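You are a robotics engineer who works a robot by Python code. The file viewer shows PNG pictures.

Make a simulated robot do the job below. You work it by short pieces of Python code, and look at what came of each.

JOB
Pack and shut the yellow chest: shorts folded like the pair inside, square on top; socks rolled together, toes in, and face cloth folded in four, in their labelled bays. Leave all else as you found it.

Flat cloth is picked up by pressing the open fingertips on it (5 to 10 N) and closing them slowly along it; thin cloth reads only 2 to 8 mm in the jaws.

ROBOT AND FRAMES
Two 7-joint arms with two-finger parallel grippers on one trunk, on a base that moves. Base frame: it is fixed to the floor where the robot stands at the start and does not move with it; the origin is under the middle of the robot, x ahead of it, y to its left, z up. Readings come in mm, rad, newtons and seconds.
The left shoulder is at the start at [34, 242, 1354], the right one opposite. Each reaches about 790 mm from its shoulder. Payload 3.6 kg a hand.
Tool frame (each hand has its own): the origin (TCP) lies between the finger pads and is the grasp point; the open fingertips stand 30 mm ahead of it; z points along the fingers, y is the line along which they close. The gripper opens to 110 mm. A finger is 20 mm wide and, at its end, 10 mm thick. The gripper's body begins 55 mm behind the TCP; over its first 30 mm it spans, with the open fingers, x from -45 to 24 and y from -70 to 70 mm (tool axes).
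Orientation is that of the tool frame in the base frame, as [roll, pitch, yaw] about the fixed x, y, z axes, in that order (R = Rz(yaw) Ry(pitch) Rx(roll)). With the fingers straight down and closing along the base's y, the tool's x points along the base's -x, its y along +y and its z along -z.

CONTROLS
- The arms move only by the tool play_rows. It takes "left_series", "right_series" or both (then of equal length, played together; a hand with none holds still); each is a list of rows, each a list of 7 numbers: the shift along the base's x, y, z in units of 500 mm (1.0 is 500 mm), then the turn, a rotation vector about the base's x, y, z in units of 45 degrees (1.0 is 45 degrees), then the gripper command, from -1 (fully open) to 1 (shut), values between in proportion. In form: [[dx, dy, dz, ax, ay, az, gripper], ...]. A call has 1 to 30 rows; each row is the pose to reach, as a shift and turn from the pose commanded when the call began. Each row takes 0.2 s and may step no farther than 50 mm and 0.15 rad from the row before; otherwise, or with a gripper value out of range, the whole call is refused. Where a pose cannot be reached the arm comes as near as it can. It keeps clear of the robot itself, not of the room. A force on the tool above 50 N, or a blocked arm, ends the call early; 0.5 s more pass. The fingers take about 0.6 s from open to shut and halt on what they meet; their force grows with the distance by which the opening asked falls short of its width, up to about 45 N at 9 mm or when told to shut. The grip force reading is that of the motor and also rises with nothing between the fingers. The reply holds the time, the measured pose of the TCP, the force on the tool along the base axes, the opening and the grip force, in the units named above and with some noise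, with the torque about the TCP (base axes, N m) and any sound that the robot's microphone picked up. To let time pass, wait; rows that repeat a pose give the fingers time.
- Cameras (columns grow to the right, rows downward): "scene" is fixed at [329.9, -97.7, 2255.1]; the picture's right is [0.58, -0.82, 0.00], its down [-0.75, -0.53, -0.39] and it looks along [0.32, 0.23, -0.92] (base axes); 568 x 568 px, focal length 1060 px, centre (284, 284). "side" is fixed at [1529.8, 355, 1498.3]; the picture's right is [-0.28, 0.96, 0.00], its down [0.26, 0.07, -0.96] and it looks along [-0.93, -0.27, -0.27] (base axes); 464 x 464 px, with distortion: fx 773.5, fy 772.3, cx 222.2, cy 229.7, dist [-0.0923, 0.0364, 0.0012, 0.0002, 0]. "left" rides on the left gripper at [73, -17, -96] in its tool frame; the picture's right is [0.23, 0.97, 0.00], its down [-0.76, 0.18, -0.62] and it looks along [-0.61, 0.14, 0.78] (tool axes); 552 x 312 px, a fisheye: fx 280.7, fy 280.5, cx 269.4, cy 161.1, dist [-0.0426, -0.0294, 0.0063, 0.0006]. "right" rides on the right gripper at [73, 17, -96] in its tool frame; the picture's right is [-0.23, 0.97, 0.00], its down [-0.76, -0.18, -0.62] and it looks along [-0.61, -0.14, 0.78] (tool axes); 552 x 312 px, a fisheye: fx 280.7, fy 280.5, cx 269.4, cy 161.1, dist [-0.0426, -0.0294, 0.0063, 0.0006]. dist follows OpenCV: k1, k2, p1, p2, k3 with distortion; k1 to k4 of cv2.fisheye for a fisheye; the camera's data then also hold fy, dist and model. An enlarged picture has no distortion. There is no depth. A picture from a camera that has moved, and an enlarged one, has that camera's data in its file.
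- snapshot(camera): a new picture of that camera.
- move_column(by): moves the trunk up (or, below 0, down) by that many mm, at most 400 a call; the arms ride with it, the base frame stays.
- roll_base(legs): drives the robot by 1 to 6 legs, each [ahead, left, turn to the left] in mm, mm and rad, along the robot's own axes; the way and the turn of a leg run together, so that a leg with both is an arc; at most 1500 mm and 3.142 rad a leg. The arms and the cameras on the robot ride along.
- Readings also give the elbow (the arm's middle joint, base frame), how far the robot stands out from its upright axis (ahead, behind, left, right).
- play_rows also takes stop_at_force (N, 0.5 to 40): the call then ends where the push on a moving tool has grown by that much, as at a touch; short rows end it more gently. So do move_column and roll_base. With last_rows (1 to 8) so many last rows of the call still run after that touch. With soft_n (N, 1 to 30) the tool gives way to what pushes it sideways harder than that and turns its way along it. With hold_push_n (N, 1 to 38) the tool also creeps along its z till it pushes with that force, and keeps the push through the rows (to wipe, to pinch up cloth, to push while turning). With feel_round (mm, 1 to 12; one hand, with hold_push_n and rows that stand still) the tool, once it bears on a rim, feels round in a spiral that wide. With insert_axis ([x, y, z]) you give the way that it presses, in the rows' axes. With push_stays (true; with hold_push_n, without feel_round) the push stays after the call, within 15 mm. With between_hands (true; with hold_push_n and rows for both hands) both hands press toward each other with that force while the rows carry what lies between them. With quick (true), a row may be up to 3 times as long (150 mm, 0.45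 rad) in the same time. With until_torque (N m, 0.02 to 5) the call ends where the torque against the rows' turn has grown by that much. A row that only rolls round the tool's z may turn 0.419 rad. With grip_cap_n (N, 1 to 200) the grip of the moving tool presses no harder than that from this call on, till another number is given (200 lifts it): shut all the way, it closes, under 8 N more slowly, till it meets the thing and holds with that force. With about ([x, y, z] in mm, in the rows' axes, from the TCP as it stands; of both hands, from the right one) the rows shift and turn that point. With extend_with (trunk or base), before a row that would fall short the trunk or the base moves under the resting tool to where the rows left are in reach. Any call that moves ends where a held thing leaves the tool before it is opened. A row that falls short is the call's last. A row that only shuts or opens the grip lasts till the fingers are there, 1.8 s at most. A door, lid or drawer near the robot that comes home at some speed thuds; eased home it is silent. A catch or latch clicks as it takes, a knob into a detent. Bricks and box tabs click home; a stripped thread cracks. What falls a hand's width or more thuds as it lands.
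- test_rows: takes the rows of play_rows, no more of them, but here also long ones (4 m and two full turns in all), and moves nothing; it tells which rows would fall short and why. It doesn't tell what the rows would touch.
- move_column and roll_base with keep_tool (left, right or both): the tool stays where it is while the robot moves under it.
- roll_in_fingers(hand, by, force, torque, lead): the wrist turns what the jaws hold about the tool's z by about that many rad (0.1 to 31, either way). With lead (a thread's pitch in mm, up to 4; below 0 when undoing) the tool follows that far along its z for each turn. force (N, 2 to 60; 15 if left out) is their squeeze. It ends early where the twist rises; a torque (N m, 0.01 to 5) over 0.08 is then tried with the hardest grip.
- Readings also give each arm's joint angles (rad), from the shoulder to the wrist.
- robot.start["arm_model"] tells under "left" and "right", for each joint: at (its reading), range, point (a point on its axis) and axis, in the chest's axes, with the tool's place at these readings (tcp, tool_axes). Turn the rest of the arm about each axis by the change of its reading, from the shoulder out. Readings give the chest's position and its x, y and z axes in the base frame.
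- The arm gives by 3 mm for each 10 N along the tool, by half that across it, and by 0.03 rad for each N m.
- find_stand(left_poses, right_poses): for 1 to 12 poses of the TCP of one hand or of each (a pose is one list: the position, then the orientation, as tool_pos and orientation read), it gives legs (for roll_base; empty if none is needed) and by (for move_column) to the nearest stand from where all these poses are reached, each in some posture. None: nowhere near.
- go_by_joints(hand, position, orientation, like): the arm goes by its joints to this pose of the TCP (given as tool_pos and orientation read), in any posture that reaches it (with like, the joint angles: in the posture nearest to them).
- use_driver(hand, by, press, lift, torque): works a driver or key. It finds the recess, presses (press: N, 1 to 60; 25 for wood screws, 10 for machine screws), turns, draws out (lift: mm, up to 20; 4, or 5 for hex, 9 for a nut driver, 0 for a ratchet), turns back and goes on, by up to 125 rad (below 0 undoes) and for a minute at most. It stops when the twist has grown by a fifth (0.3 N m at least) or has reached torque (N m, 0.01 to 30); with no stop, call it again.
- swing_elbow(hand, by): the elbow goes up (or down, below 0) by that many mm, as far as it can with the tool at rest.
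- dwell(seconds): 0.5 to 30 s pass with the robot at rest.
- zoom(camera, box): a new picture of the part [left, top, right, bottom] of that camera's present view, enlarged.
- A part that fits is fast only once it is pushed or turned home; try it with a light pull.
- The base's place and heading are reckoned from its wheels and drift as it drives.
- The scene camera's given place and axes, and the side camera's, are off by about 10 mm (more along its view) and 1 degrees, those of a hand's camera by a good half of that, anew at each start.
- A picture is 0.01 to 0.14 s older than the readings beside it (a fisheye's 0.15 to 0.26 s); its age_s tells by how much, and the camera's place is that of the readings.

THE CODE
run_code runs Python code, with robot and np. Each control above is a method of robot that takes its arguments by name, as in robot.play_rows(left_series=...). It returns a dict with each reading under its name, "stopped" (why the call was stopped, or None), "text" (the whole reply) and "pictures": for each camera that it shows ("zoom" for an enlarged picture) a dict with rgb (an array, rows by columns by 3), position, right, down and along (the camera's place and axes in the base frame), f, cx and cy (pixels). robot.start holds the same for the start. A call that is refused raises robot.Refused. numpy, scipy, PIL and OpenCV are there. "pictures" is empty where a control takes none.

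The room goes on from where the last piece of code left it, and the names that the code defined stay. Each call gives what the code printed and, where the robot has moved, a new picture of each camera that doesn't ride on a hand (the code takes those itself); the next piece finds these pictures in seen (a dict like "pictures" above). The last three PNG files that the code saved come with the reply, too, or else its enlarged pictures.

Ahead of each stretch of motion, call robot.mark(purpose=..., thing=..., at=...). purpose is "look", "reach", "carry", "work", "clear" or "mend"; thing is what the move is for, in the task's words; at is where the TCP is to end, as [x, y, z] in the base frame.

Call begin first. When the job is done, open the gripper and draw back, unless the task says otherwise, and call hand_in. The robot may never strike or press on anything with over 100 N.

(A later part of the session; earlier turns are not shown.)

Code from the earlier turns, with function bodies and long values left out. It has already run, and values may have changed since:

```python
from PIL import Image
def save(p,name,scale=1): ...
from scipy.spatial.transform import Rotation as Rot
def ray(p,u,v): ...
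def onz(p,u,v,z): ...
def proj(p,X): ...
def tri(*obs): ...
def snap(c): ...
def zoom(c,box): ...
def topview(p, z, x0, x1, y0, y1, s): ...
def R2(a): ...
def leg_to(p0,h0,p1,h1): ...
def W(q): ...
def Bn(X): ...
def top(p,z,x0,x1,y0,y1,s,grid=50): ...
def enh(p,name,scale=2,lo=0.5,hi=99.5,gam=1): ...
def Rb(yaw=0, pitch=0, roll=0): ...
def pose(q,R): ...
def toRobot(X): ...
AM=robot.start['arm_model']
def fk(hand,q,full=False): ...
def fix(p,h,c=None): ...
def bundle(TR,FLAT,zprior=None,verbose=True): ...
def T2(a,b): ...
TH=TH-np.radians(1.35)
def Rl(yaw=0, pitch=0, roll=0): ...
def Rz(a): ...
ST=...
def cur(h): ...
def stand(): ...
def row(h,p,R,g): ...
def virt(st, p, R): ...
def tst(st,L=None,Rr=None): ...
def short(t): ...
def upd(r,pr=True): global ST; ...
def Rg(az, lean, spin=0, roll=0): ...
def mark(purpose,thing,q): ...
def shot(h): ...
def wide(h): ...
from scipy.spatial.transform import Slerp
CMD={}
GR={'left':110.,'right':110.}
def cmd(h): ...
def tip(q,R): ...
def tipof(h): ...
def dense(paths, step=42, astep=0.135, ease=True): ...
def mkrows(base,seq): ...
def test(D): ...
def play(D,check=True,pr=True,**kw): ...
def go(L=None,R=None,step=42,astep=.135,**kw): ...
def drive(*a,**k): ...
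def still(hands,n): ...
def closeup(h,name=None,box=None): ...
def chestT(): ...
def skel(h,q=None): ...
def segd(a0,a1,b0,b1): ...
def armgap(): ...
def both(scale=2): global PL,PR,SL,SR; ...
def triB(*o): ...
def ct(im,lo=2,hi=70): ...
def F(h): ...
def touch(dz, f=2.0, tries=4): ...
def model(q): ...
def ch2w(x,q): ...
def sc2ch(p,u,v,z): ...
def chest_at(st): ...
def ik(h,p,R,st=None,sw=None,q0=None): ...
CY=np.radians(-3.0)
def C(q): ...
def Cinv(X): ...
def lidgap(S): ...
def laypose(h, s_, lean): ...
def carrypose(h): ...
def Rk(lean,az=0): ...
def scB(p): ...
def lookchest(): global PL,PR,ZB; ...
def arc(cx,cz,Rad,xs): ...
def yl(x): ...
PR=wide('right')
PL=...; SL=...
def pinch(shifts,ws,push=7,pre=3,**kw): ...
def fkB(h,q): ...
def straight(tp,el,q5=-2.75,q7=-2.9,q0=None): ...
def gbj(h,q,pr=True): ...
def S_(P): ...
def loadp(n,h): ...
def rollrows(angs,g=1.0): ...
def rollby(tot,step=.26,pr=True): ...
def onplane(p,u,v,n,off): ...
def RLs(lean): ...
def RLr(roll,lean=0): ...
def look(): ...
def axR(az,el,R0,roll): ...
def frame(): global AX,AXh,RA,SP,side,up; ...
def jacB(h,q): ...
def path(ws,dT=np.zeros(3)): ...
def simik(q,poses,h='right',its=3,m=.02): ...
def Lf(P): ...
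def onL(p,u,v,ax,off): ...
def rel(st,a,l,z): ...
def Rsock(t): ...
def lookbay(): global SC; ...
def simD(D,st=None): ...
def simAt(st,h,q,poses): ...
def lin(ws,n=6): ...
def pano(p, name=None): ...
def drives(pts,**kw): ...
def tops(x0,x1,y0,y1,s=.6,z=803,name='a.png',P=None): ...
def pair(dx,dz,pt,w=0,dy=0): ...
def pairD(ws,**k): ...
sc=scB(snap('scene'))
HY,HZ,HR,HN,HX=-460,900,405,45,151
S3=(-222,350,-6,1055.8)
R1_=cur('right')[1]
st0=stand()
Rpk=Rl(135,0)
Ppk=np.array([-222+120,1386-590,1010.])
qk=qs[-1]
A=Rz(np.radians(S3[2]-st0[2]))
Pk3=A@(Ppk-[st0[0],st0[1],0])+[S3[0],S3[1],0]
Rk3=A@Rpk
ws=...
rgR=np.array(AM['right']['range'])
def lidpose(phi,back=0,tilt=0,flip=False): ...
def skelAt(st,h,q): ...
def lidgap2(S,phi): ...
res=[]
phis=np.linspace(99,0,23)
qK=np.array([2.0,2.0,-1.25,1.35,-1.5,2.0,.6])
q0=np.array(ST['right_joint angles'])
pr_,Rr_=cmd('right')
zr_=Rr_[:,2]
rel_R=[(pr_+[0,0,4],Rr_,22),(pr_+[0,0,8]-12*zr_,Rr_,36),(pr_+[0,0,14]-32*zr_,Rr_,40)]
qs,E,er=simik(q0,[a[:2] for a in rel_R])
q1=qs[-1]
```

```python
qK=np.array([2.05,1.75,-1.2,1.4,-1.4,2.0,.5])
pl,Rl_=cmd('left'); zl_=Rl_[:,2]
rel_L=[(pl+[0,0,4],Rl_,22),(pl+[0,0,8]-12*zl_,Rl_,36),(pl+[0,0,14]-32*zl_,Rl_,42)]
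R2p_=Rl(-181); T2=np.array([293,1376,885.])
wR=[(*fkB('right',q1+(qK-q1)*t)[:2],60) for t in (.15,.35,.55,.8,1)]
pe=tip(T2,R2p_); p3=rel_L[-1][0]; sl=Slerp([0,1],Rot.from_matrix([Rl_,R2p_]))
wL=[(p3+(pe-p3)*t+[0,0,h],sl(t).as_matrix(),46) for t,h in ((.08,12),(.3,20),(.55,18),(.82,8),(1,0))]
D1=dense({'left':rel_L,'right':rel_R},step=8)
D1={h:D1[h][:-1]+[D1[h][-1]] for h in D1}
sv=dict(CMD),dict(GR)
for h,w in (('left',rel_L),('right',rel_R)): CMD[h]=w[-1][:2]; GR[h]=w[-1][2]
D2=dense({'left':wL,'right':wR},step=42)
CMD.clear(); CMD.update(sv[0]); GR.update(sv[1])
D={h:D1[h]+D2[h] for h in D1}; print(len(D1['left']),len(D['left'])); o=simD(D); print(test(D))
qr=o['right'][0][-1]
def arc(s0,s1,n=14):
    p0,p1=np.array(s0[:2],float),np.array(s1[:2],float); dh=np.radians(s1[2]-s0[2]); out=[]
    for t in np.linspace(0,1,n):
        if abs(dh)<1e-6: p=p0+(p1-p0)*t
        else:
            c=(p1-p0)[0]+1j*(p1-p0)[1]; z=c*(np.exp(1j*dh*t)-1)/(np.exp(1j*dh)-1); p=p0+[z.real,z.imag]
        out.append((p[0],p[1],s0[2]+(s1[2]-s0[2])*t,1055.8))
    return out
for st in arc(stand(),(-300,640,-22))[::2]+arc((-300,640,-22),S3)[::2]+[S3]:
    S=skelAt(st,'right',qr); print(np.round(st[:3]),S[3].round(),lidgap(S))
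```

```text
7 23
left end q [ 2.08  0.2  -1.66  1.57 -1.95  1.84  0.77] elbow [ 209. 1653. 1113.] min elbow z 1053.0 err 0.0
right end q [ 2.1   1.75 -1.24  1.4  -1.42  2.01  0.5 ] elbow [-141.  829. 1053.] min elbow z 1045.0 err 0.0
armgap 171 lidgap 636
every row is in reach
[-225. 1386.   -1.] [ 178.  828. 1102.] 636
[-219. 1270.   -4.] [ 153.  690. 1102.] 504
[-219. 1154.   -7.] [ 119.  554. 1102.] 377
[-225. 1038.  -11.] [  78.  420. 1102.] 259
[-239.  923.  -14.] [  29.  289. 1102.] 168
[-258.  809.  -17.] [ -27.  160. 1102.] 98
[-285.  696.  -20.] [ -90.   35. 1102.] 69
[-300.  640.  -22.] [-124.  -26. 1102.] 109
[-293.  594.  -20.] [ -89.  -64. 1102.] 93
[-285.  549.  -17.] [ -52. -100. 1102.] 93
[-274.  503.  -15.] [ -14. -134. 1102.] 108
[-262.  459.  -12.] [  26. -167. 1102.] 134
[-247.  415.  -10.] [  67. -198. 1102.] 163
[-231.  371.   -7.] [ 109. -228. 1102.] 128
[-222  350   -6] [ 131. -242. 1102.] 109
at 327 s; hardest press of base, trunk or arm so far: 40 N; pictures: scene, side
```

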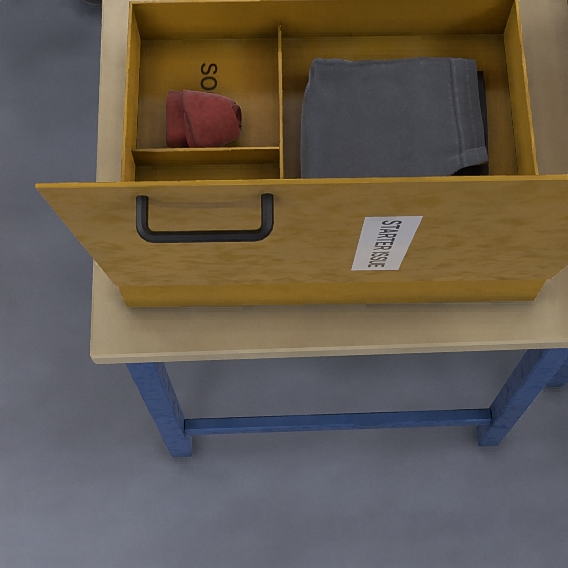

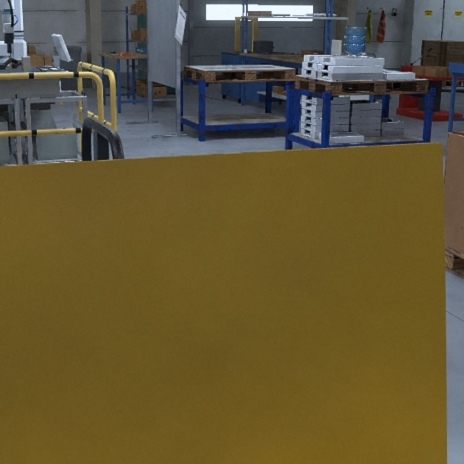

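```python
qK=np.array([2.05,1.95,-1.2,1.4,-1.4,2.0,.5])
wR=[(*fkB('right',q1+(qK-q1)*t)[:2],60) for t in (.15,.35,.55,.8,1)]
sv=dict(CMD),dict(GR)
for h,w in (('left',rel_L),('right',rel_R)): CMD[h]=w[-1][:2]; GR[h]=w[-1][2]
D2=dense({'left':wL,'right':wR},step=42)
CMD.clear(); CMD.update(sv[0]); GR.update(sv[1])
D={h:D1[h]+D2[h] for h in D1}; o=simD(D); qr=o['right'][0][-1]
print(min(lidgap(skelAt(st,'right',qr)) for st in arc(stand(),(-300,640,-22))+arc((-300,640,-22),S3)))
mark('reach','face cloth',pe)
r=play(D); both(); tops(170,420,1200,1570,s=.3,z=810,P=[PL])
```

```text
left end q [ 2.07  0.2  -1.66  1.57 -1.95  1.84  0.77] elbow [ 209. 1653. 1113.] min elbow z 1053.0 err 0.0
right end q [ 2.15  1.94 -1.24  1.4  -1.47  2.04  0.51] elbow [-197.  841. 1035.] min elbow z 1035.0 err 0.0
armgap 171 lidgap 602
113
t=332.0 stand [-225.0, 1386.0, -0.9, 1056.5]
  left [293.2, 1376.0, 911.5] z [0.0, 0.006, -1.0] x [1.0, -0.01, -0.0] F [-0.0, 0.5, 0.4] T [-0.07, 0.01, 0.01] w 44.8 gf 0.0 q [2.08, 0.2, -1.68, 1.57, -1.94, 1.83, 0.78] elb [208.0, 1651.0, 1114.0]
  right [112.2, 775.9, 1086.2] z [0.665, 0.563, -0.49] x [0.32, -0.81, -0.49] F [0.9, -0.0, -0.8] T [0.06, -0.02, 0.08] w 60.2 gf 0.0 q [2.14, 1.94, -1.25, 1.4, -1.46, 2.04, 0.5] elb [-198.0, 841.0, 1036.0]
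  >> left joints allow a turn about the tool's z of: [3.84, -2.618] | right joints allow a turn about the tool's z of: [2.443, -3.491] | hardest press of base, trunk or arm so far: 40 N | stops so far: 1
at 332 s; hardest press of base, trunk or arm so far: 40 N; pictures: scene, side, left.png, right.png, a.png
```

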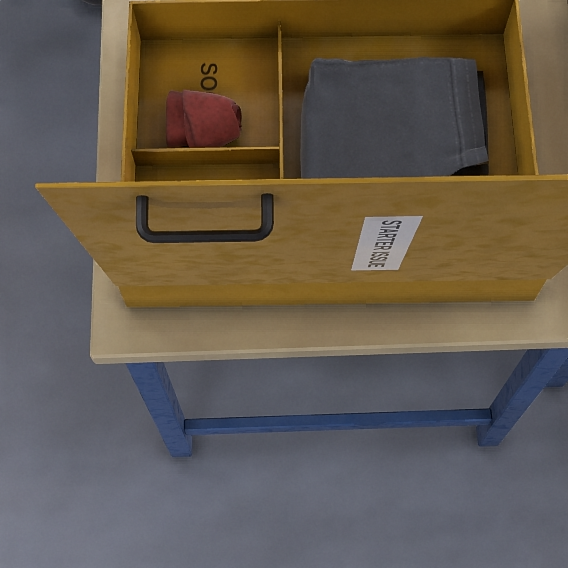

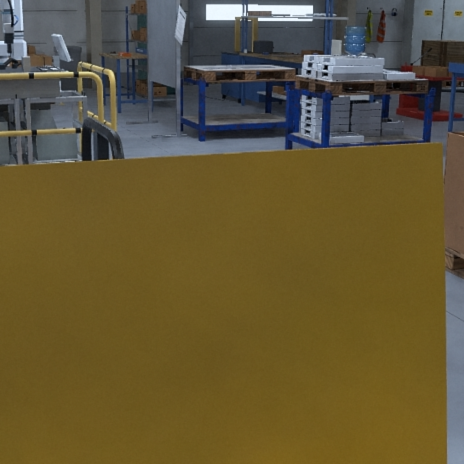

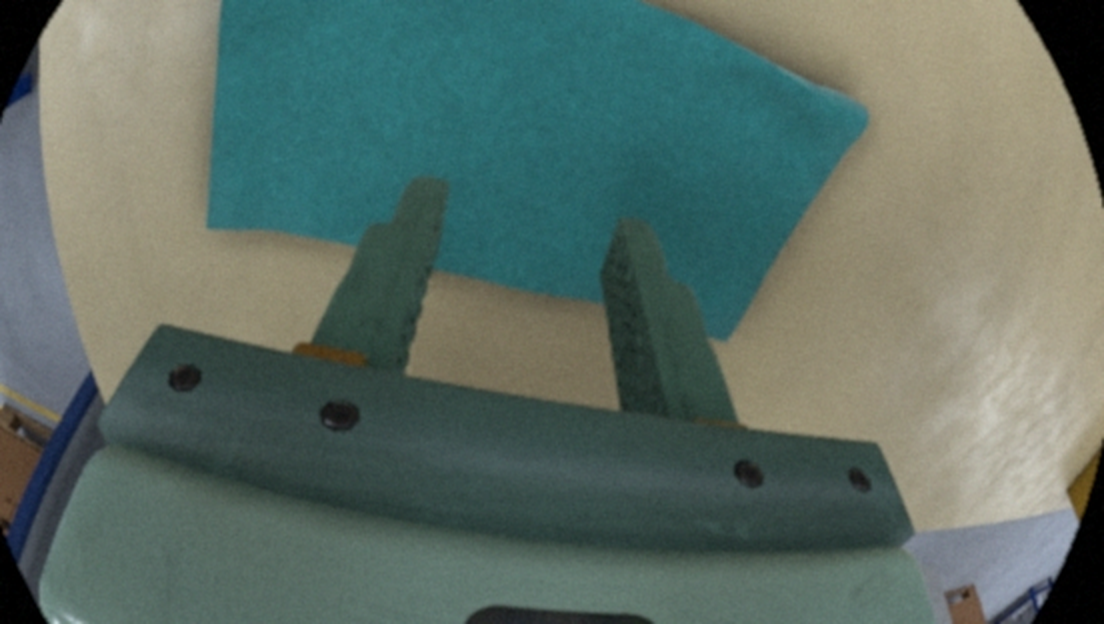

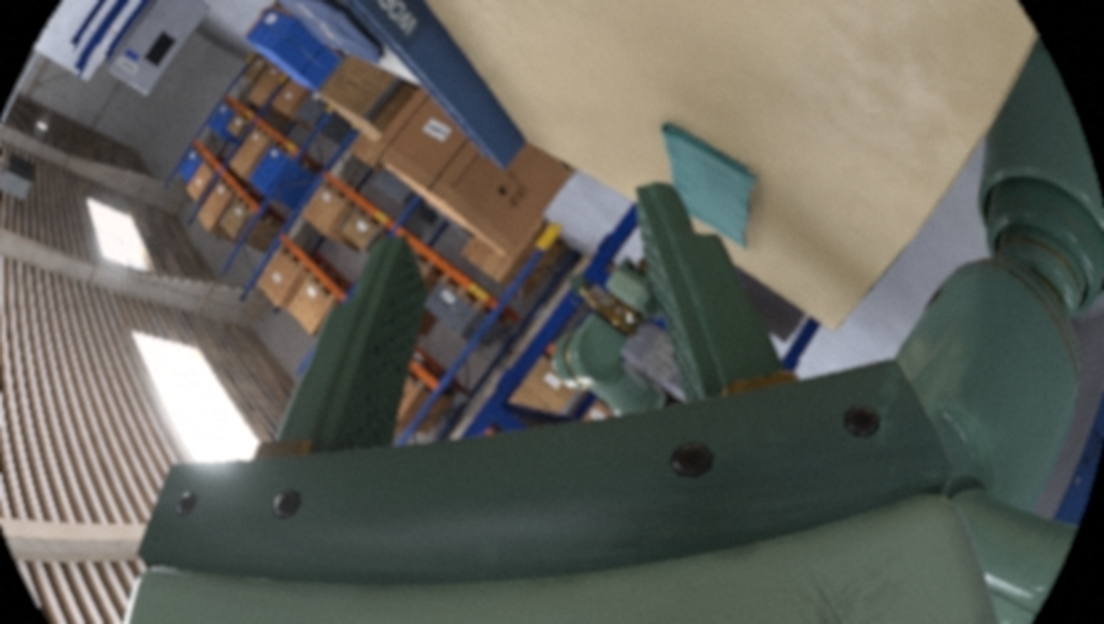

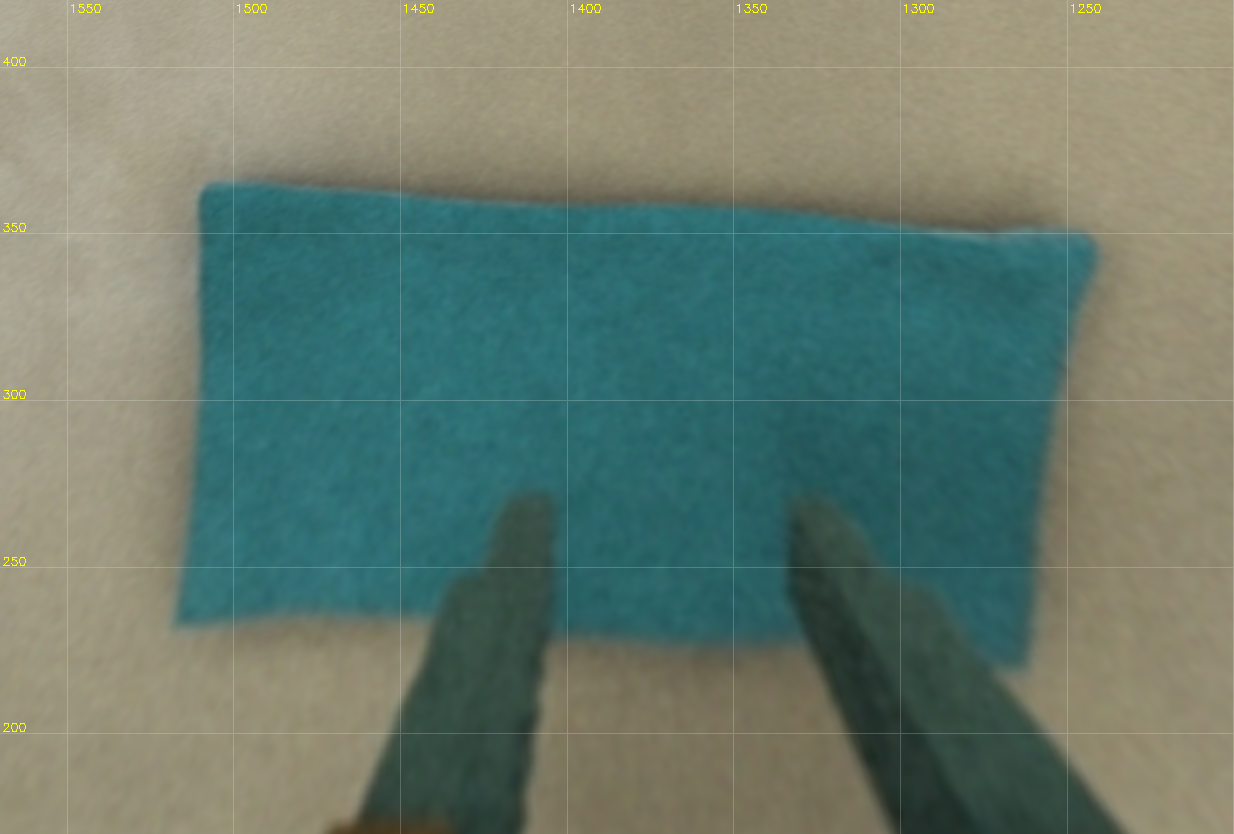

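```python
zr=fix(zoom('right',[322,52,392,122]),'right')
a=np.array(Image.fromarray(zr['rgb'].astype('uint8')).resize((700,700),Image.LANCZOS))
b=top(zr,806,180,390,1200,1410,.3,grid=25)
Image.fromarray(np.hstack([a,b])).save('a.png')
```

```text
at 332 s; hardest press of base, trunk or arm so far: 40 N; pictures: a.png
```

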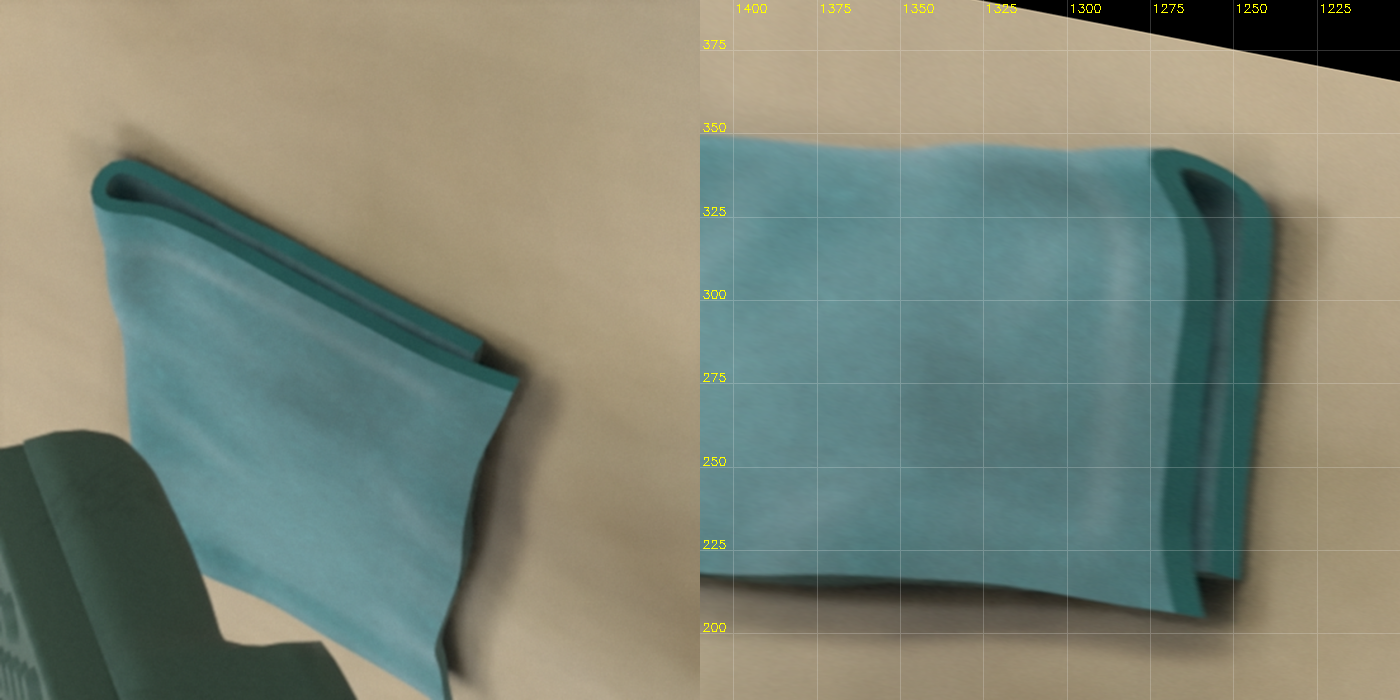

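```python
R2p_=Rl(-183); T2=np.array([293,1376.5,813.])
mark('reach','face cloth',tip(T2,R2p_))
D=dense({'left':[(tip(T2+[0,0,22],R2p_),R2p_,54),(tip(T2,R2p_),R2p_,54)]},step=20)
r=play(D); print(armgap())
mark('work','face cloth',tip(T2,R2p_))
r=pinch({'left':[0,0,0]},[46,38,30,22,14,0,0],push=8,pre=4)
both(); tops(170,420,1200,1570,s=.3,z=810,P=[PL])
zr=fix(zoom('right',[312,42,402,132]),'right'); save(zr,'right.png',1.5)
```

```text
t=333.3 stand [-225.0, 1386.0, -0.9, 1056.6]
  left [293.1, 1376.7, 840.2] z [-0.004, 0.002, -1.0] x [1.0, -0.05, -0.0] F [-0.4, 1.2, 3.2] T [-0.04, 0.07, 0.0] w 53.7 gf 0.0 q [1.94, 0.2, -1.74, 1.58, -2.01, 1.71, 0.82] elb [214.0, 1651.0, 1071.0]
  right [112.0, 776.2, 1086.5] z [0.664, 0.565, -0.49] x [0.33, -0.81, -0.49] F [1.0, 0.2, -0.5] T [0.03, 0.02, 0.07] w 60.2 gf 0.0 q [2.14, 1.94, -1.25, 1.4, -1.46, 2.04, 0.5] elb [-198.0, 841.0, 1036.0]
  >> left joints allow a turn about the tool's z of: [3.84, -2.618] | hardest press of base, trunk or arm so far: 40 N | stops so far: 1
465.1305310910777
t=336.2 stand [-225.0, 1386.0, -0.9, 1056.6]
  left [293.0, 1376.4, 839.0] z [0.004, -0.002, -1.0] x [1.0, -0.05, 0.0] F [0.5, 1.7, 7.7] T [-0.11, -0.05, -0.05] w 8.6 gf 45.0 q [1.94, 0.2, -1.74, 1.59, -2.02, 1.7, 0.83] elb [214.0, 1653.0, 1070.0]
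  right [111.6, 776.2, 1086.6] z [0.664, 0.565, -0.49] x [0.33, -0.81, -0.49] F [1.0, -0.2, -0.2] T [0.04, 0.05, 0.12] w 60.2 gf 0.1 q [2.14, 1.94, -1.25, 1.4, -1.46, 2.04, 0.5] elb [-198.0, 841.0, 1036.0]
  >> left joints allow a turn about the tool's z of: [3.84, -2.618] | hardest press of base, trunk or arm so far: 40 N | stops so far: 1
at 336 s; hardest press of base, trunk or arm so far: 40 N; pictures: scene, side, left.png, a.png, right.png
```

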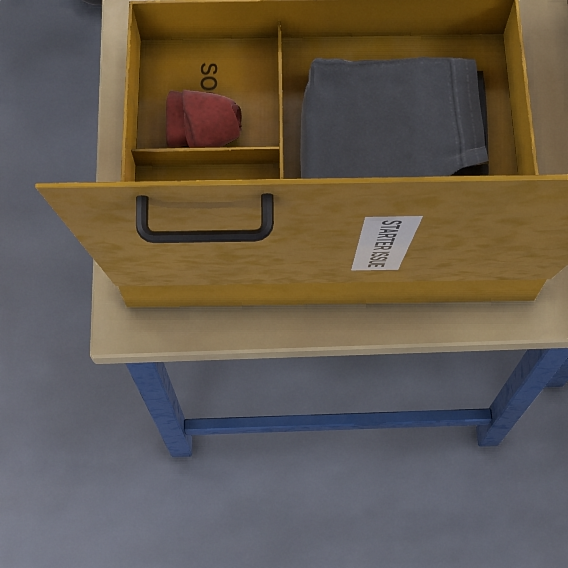

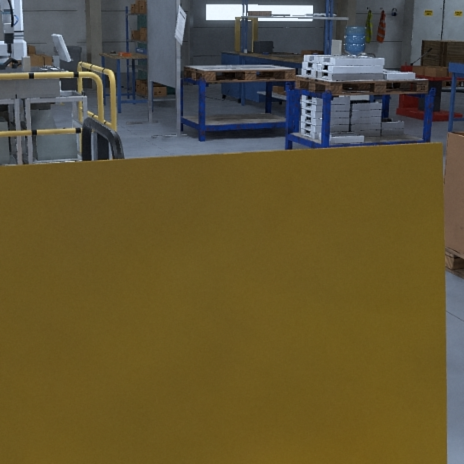

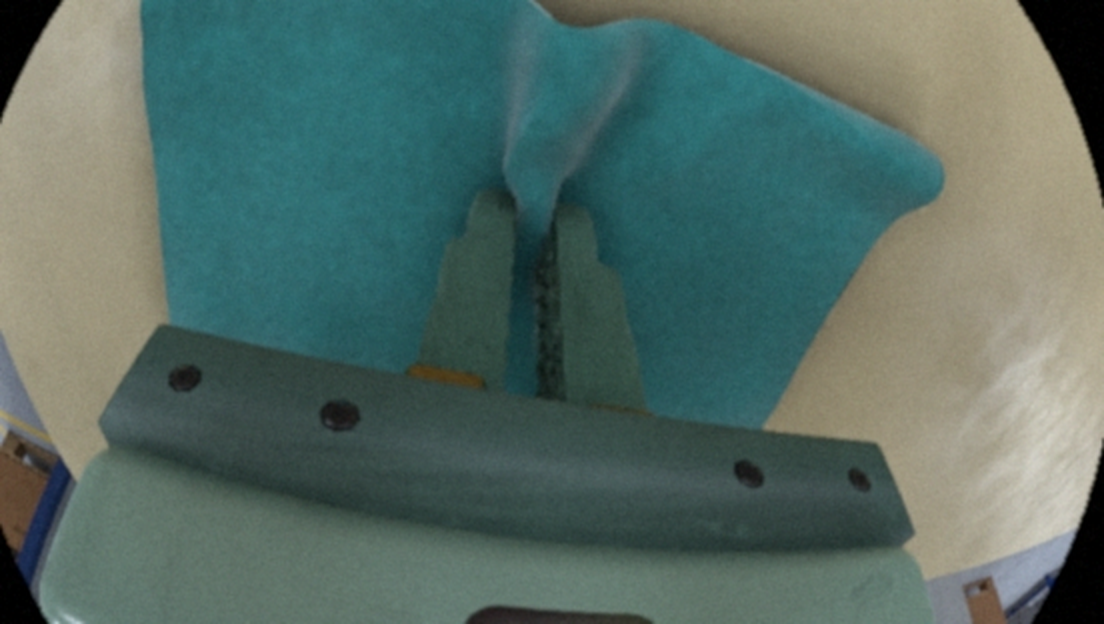

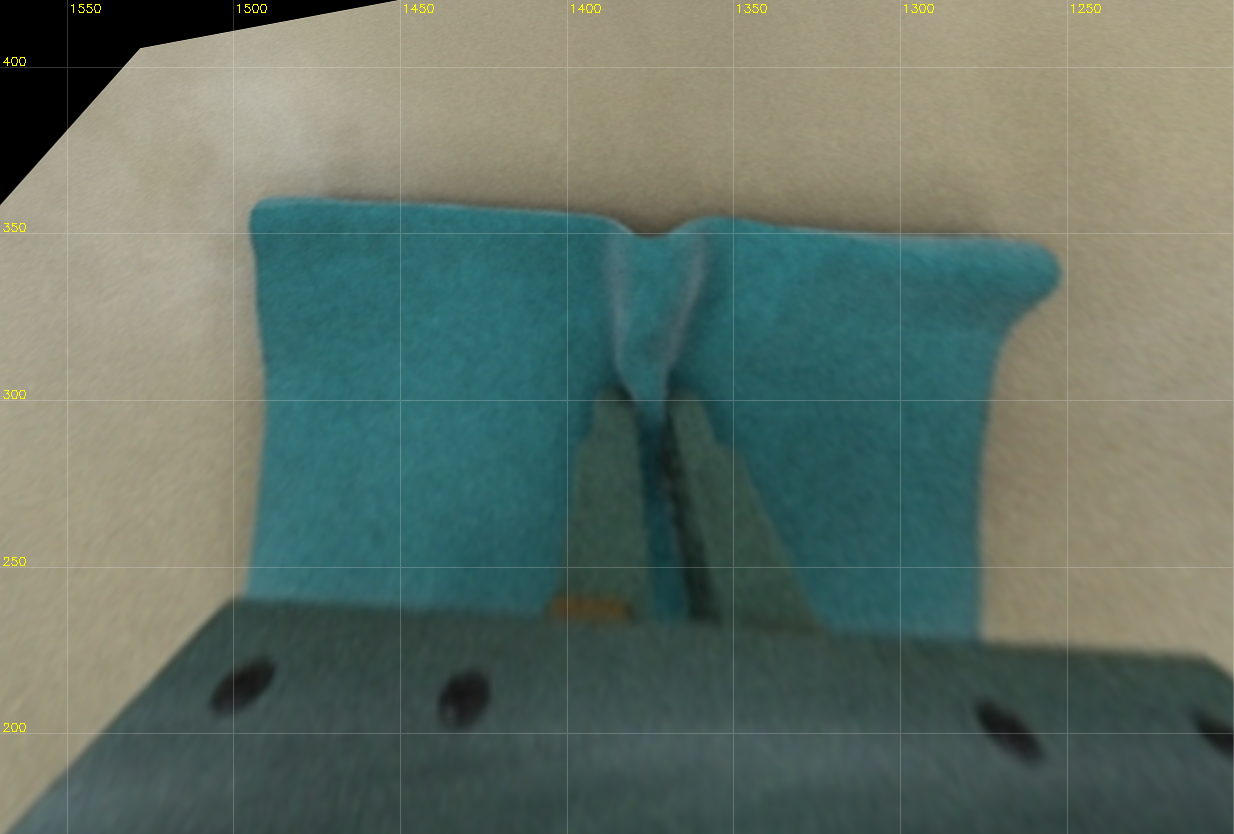

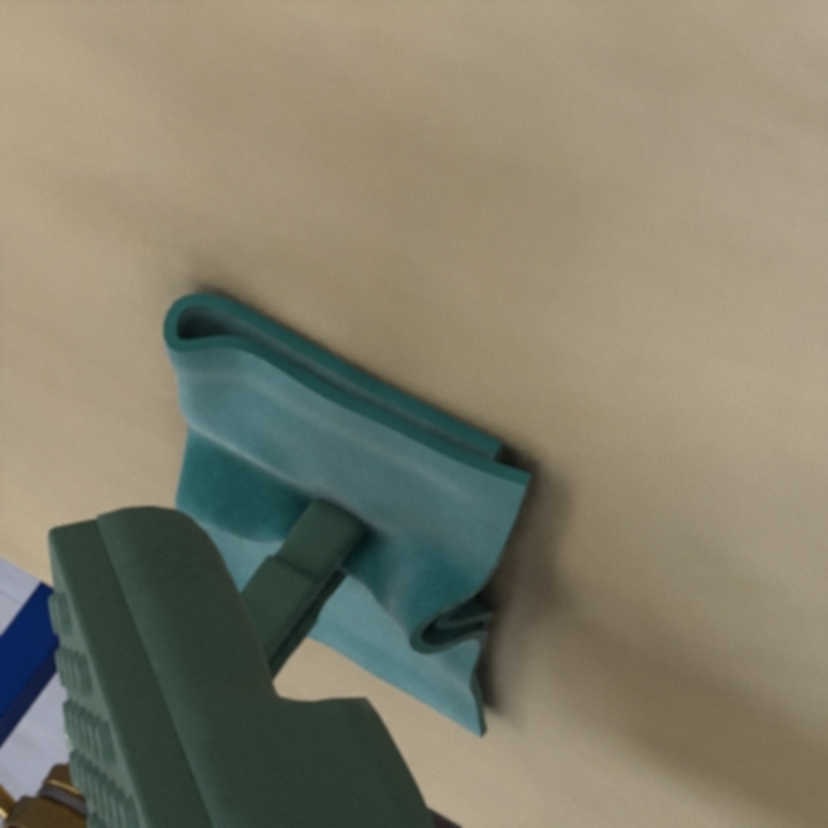

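```python
T2=tipof('left'); R2p_=cur('left')[1]
Pc,Rc=virt(S3,tip(C([115,-330,1055]),Rsock(10)),Rsock(10))
wp=[(tip(T2+[0,0,25],R2p_),R2p_,0),(tip(T2+[0,0,90],R2p_),R2p_,0),(tip(T2+[-8,-8,150],R2p_),R2p_,0),(Pc,Rc,0)]
D=dense({'left':wp},step=26); o=simD(D); print(len(D['left']),test(D))
LAY=[((115,-405,990),14),((115,-420,935),14),((115,-400,915),15),((115,-365,897),16),((115,-330,868),18),((115,-302,840),20),((115,-284,818),22)]
ws=[(tip(C([115,-330,1055]),Rsock(10)),Rsock(10))]+[(tip(C(c_),Rsock(t)),Rsock(t)) for c_,t in LAY]
qs,E,er=simAt(S3,'left',o['left'][0][-1],lin(ws,4)); print(np.c_[qs,E,er][3::4].round(2))
ql=o['left'][0][-1]; qr=ST['right_joint angles']
for st in arc(stand(),(-300,640,-22))[::3]+arc((-300,640,-22),S3)[::2]+[S3]:
    S=skelAt(st,'left',ql); print(np.round(st[:3]),S[3].round(),S[1].round(),lidgap(S),lidgap(skelAt(st,'right',qr)))
```

```text
left end q [ 2.34 -0.09 -1.34  1.47 -1.77  1.96  1.07] elbow [ 171. 1563. 1200.] min elbow z 1078.0 err 0.0
armgap 298 lidgap 600
15 every row is in reach
[[   2.2    -0.27   -1.4     1.35   -1.85    1.78    1.17  186.25  436.1  1154.03    0.  ]
 [   2.1    -0.31   -1.47    1.36   -1.91    1.69    1.23  190.08  423.64 1121.31    0.  ]
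 [   2.04   -0.23   -1.49    1.49   -1.95    1.64    1.3   204.85  445.92 1107.28    0.  ]
 [   1.99   -0.1    -1.5     1.67   -1.99    1.6     1.37  221.17  482.09 1093.86    0.  ]
 [   1.92    0.03   -1.54    1.85   -2.05    1.53    1.44  233.31  522.29 1070.75    0.  ]
 [   1.85    0.14   -1.57    1.97   -2.12    1.47    1.48  237.91  556.86 1048.17    0.  ]
 [   1.79    0.22   -1.61    2.04   -2.18    1.41    1.5   237.64  582.34 1029.34    0.  ]]
[-225. 1386.   -1.] [ 167. 1250. 1085.] [ 171. 1563. 1200.] 1169 600
[-218. 1212.   -6.] [ 162. 1043. 1085.] [ 191. 1355. 1200.] 964 422
[-225. 1038.  -11.] [ 138.  838. 1085.] [ 194. 1146. 1200.] 761 276
[-248.  866.  -16.] [  98.  635. 1085.] [ 180.  938. 1200.] 559 147
[-285.  696.  -20.] [  40.  437. 1085.] [ 147.  731. 1200.] 360 149
[-300.  640.  -22.] [  17.  372. 1085.] [ 133.  663. 1200.] 296 194
[-293.  594.  -20.] [  35.  340. 1085.] [ 138.  636. 1200.] 264 177
[-285.  549.  -17.] [  54.  309. 1085.] [ 145.  609. 1200.] 234 169
[-274.  503.  -15.] [  75.  278. 1085.] [ 152.  582. 1200.] 205 173
[-262.  459.  -12.] [  97.  249. 1085.] [ 161.  556. 1200.] 177 187
[-247.  415.  -10.] [ 120.  220. 1085.] [ 171.  530. 1200.] 150 177
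[-231.  371.   -7.] [ 144.  193. 1085.] [ 182.  504. 1200.] 125 135
[-222  350   -6] [ 157.  180. 1085.] [ 188.  491. 1200.] 112 114
at 336 s; hardest press of base, trunk or arm so far: 40 N; pictures: scene, side
```

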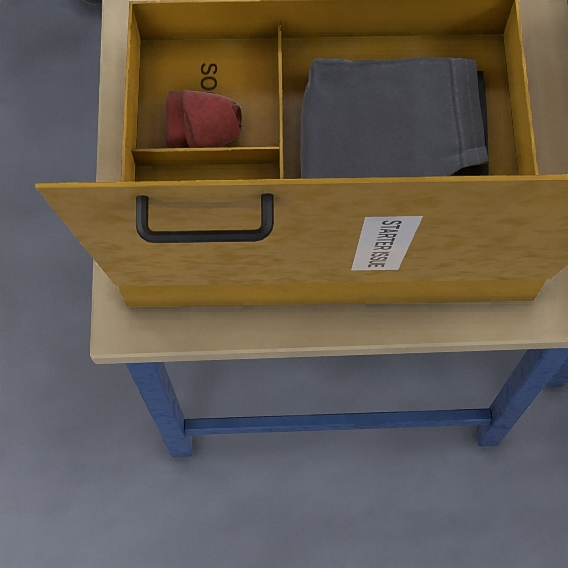

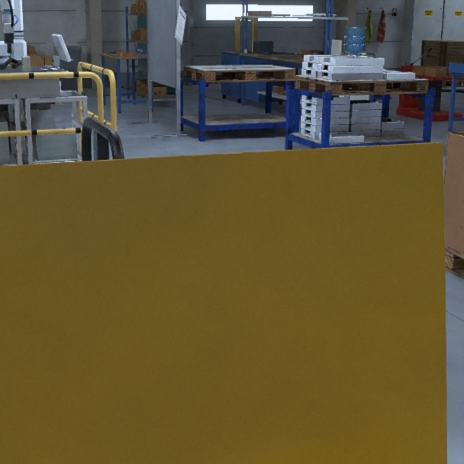

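```python
mark('work','face cloth',Pc)
r=play(D,check=False); both()
```

```text
t=339.7 stand [-225.0, 1386.0, -0.9, 1056.5]
  left [166.9, 1249.8, 1082.3] z [0.005, -0.169, -0.986] x [1.0, 0.04, -0.0] F [-0.6, 1.3, -0.2] T [-0.12, -0.08, -0.04] w 8.1 gf 43.4 q [2.35, -0.09, -1.36, 1.48, -1.75, 1.95, 1.08] elb [171.0, 1563.0, 1201.0]
  right [112.2, 776.2, 1086.4] z [0.665, 0.564, -0.489] x [0.32, -0.81, -0.49] F [0.8, -0.3, -0.4] T [0.06, 0.01, 0.12] w 60.2 gf 0.1 q [2.14, 1.94, -1.25, 1.4, -1.46, 2.04, 0.5] elb [-198.0, 841.0, 1036.0]
  >> left joints allow a turn about the tool's z of: [4.014, -1.92] | hardest press of base, trunk or arm so far: 40 N | stops so far: 1
at 342 s; hardest press of base, trunk or arm so far: 40 N; pictures: scene, side, w.png, left.png, right.png
```

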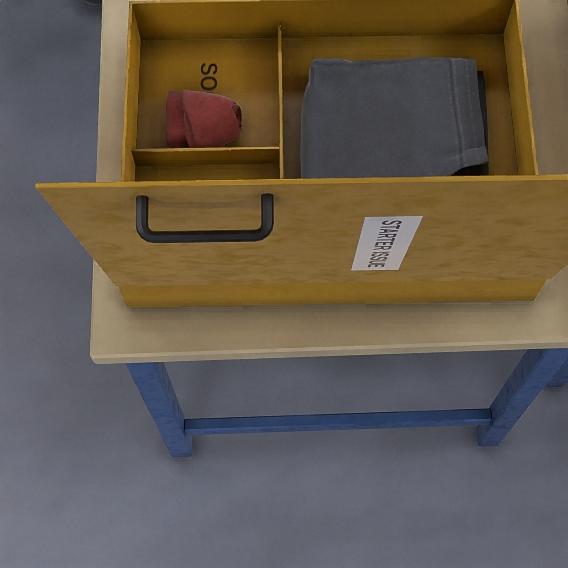

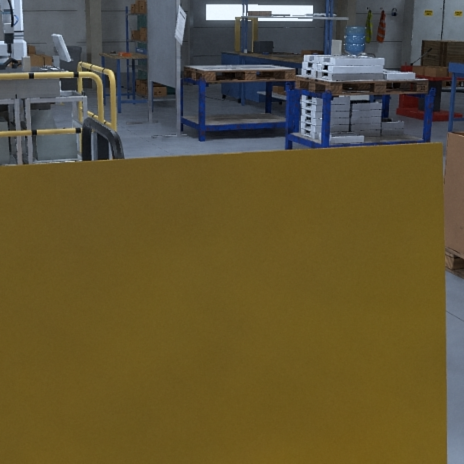

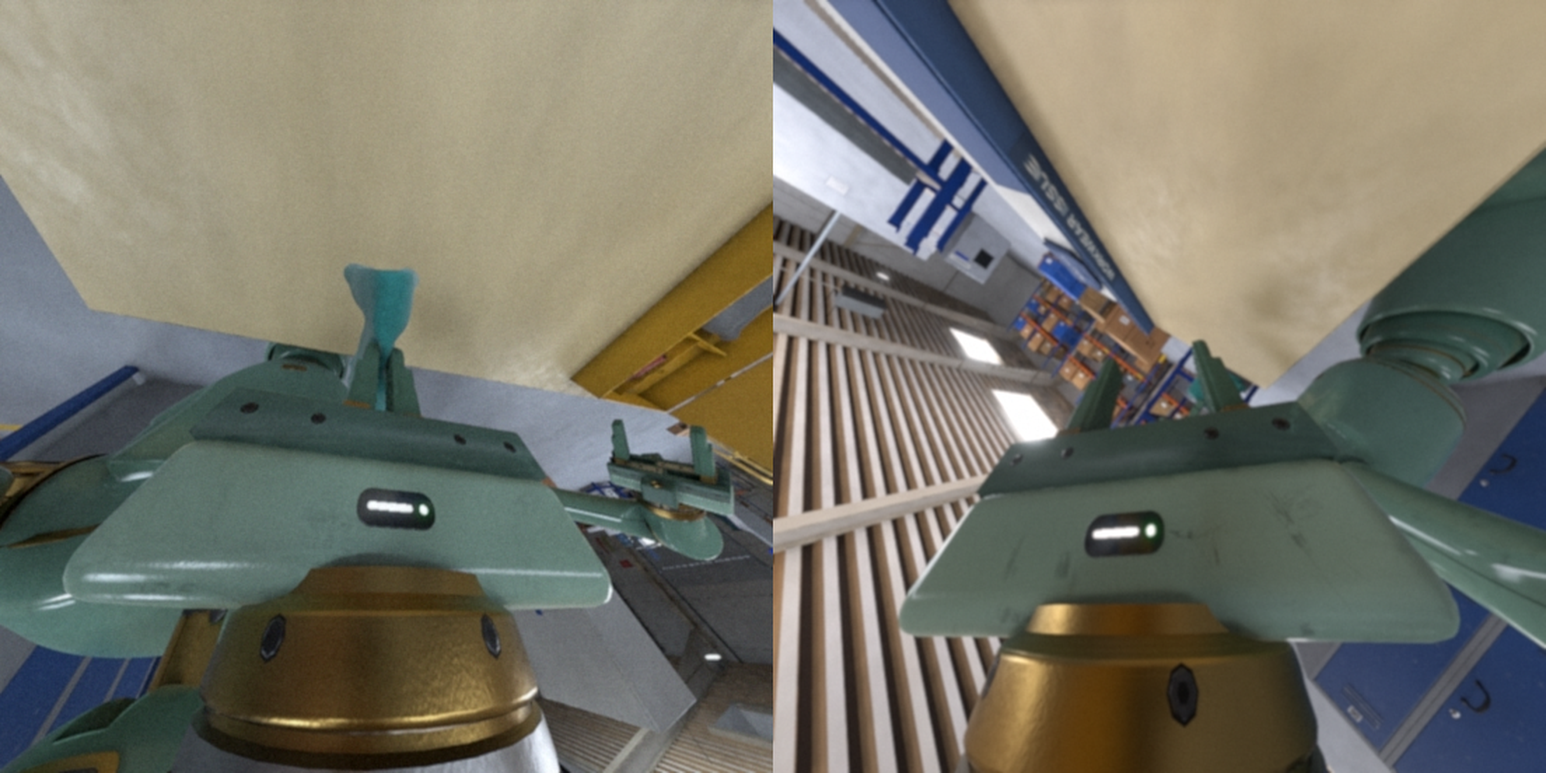

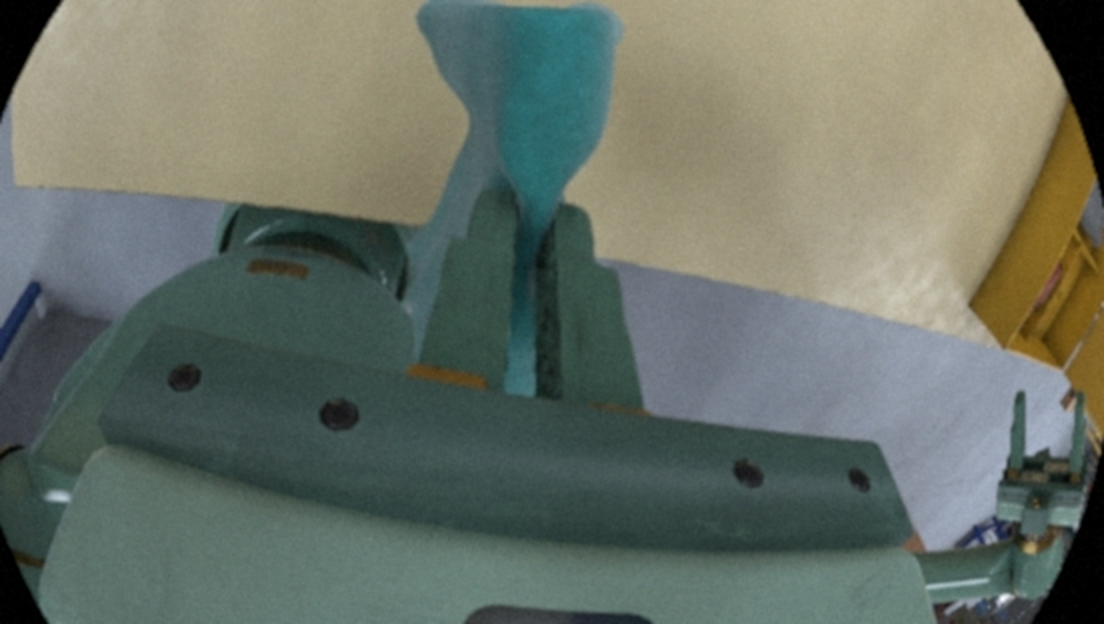

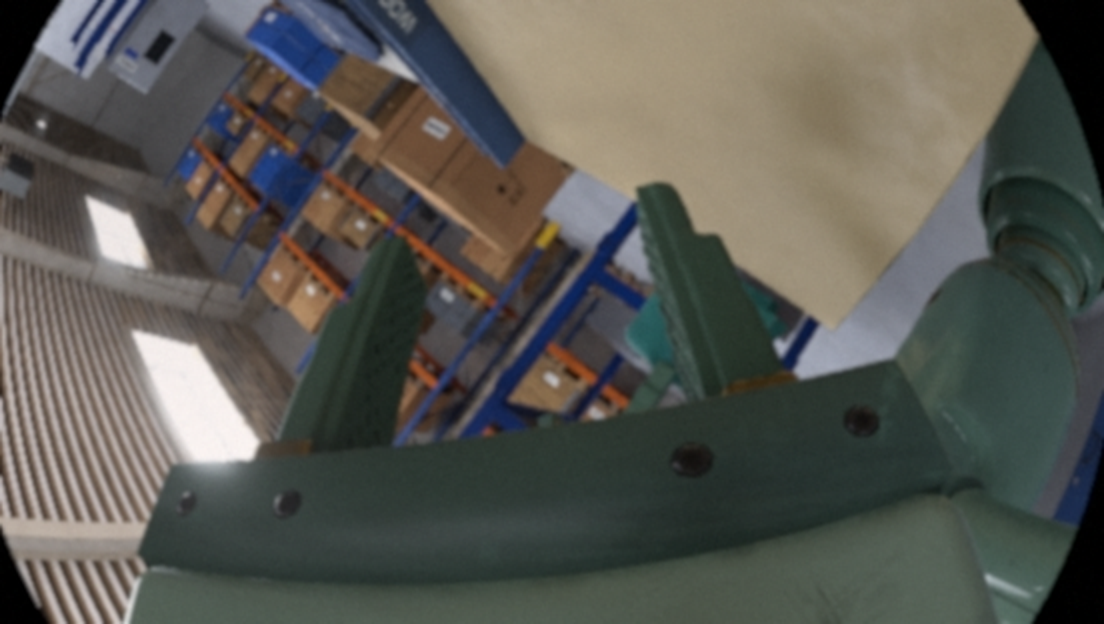

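```python
pl,Rl_=cur('left'); TL=tipof('left')
zl=fix(zoom('left',[160,0,360,200]),'left'); enh(zl,'a.png',1.5,gam=.9)
zr=fix(zoom('right',[295,115,405,225]),'right'); enh(zr,'b.png',1.5,gam=.8)
for nm,(u,v) in (('lead far',(420,14)),('trail far',(620,25)),('lead waist',(470,120)),('lead near',(410,255)),('lead near2',(415,345)),('trail mid',(603,130))):
    print(nm,[onL(SL,u/2,v/2,2,z_).tolist() for z_ in (40,80,100,115)])
```

```text
lead far [[46.7, -43.7, 40.0], [41.5, -50.7, 80.0], [38.8, -54.2, 100.0], [36.9, -56.9, 115.0]]
trail far [[55.9, 15.9, 40.0], [52.8, 22.7, 80.0], [51.2, 26.1, 100.0], [50.0, 28.7, 115.0]]
lead waist [[14.4, -21.8, 40.0], [1.7, -23.8, 80.0], [-4.7, -24.7, 100.0], [-9.5, -25.5, 115.0]]
lead near [[-39.8, -34.6, 40.0], [-65.2, -39.6, 80.0], [-77.8, -42.1, 100.0], [-87.3, -43.9, 115.0]]
lead near2 [[-81.9, -28.6, 40.0], [-117.0, -32.2, 80.0], [-134.6, -34.0, 100.0], [-147.8, -35.3, 115.0]]
trail mid [[20.5, 20.1, 40.0], [9.2, 27.9, 80.0], [3.5, 31.8, 100.0], [-0.7, 34.7, 115.0]]
at 342 s; hardest press of base, trunk or arm so far: 40 N; pictures: a.png, b.png
```

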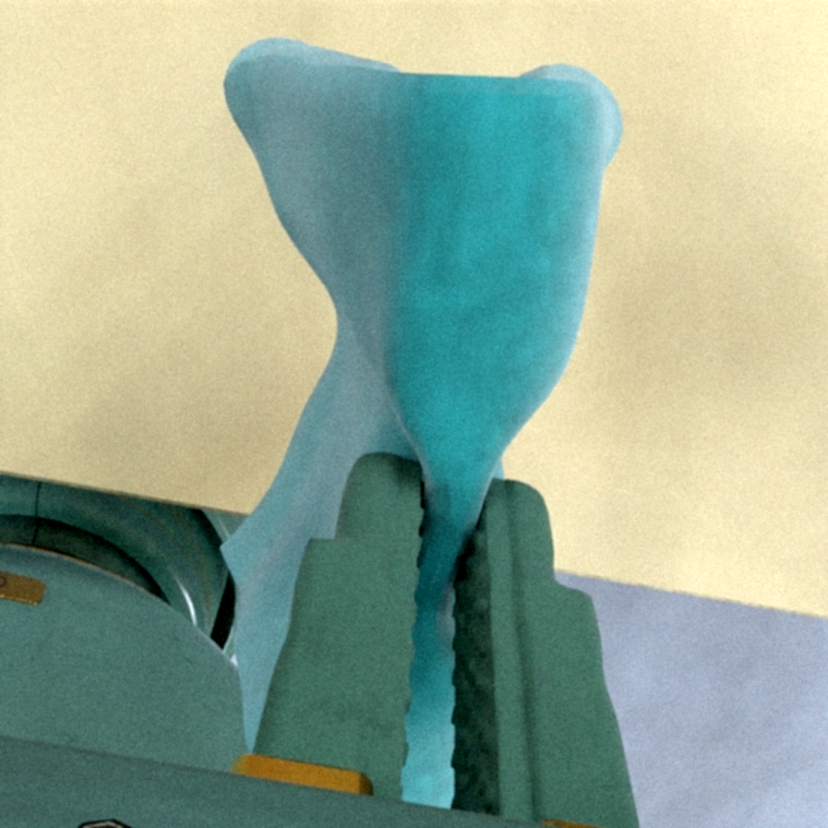

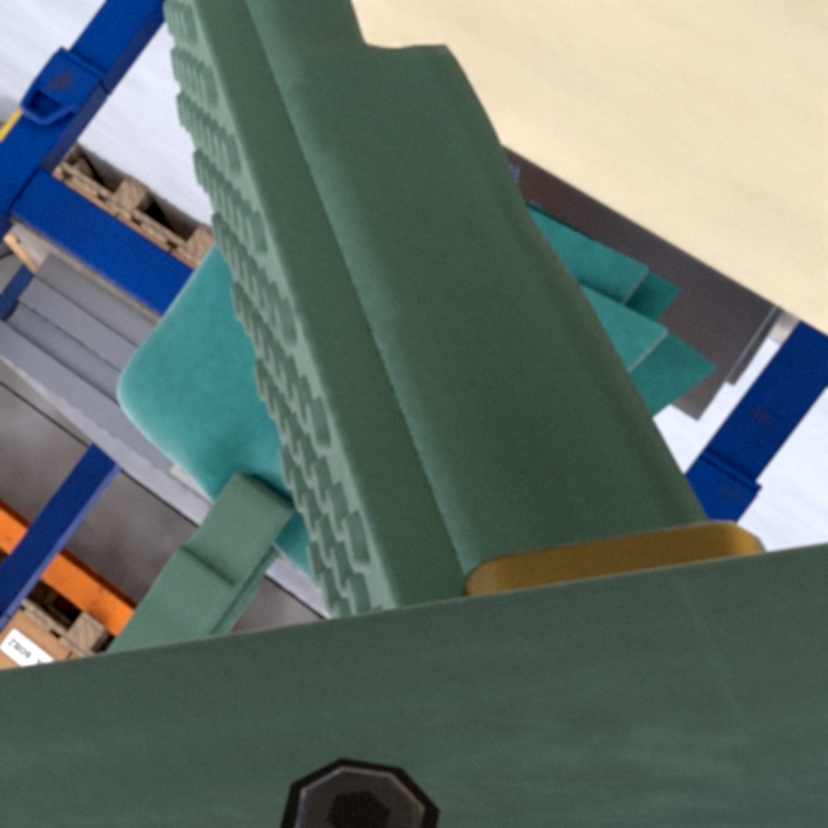

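```python
def onY(p,u,v,y):
    o,d=ray(p,u,v); o=Bn(o); d=Rz(-TH)@d; return (o+d*(y-o[1])/d[1]-TL).round(1)
for (u,v),dy in (((645,265),-35),((668,330),-40),((678,290),15),((715,368),22),((645,265),15),((678,290),-35),((120,390),0)):
    print((u,v),dy,onY(zr,u/1.5,v/1.5,TL[1]+dy))
S3=(-224,352,-8,1055.8)
mark('carry','face cloth',tip(C([115,-330,1055]),Rsock(10)))
r=drives([(-300,640,-22),S3[:3]])
both(); lookbay()
Image.fromarray(np.hstack([PL['rgb'],PR['rgb']]).astype('uint8')).resize((1546,773),Image.LANCZOS).save('a.png')
```

```text
(645, 265) -35 [ -57.5  -35.  -114.5]
(668, 330) -40 [ -73.   -40.  -100.7]
(678, 290) 15 [ -64.9   15.  -126.3]
(715, 368) 22 [ -86.3   22.  -113.1]
(645, 265) 15 [ -52.8   15.  -127.9]
(678, 290) -35 [ -68.5  -35.  -113. ]
(120, 390) 0 [54.4  0.  -3.1]
[[  75.278 -750.219   -0.368]
 [ 148.319 -259.161    0.244]]
t=349.0 stand [-225.4, 342.0, -8.6, 1056.6]
  left [147.1, 155.7, 1082.3] z [-0.02, -0.166, -0.986] x [1.0, -0.1, -0.0] F [-0.3, 1.0, -0.4] T [-0.13, -0.06, -0.12] w 7.6 gf 40.6 q [2.35, -0.09, -1.36, 1.47, -1.75, 1.95, 1.08] elb [190.0, 467.0, 1202.0]
  right [30.6, -306.8, 1085.5] z [0.73, 0.475, -0.491] x [0.22, -0.84, -0.49] F [0.8, -0.4, -0.2] T [0.02, 0.02, 0.09] w 60.2 gf 0.1 q [2.14, 1.94, -1.25, 1.4, -1.46, 2.04, 0.5] elb [-268.0, -201.0, 1036.0]
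  >> hardest press of base, trunk or arm so far: 40 N | stops so far: 1
at 351 s; hardest press of base, trunk or arm so far: 40 N; pictures: scene, side, left.png, right.png, a.png
```

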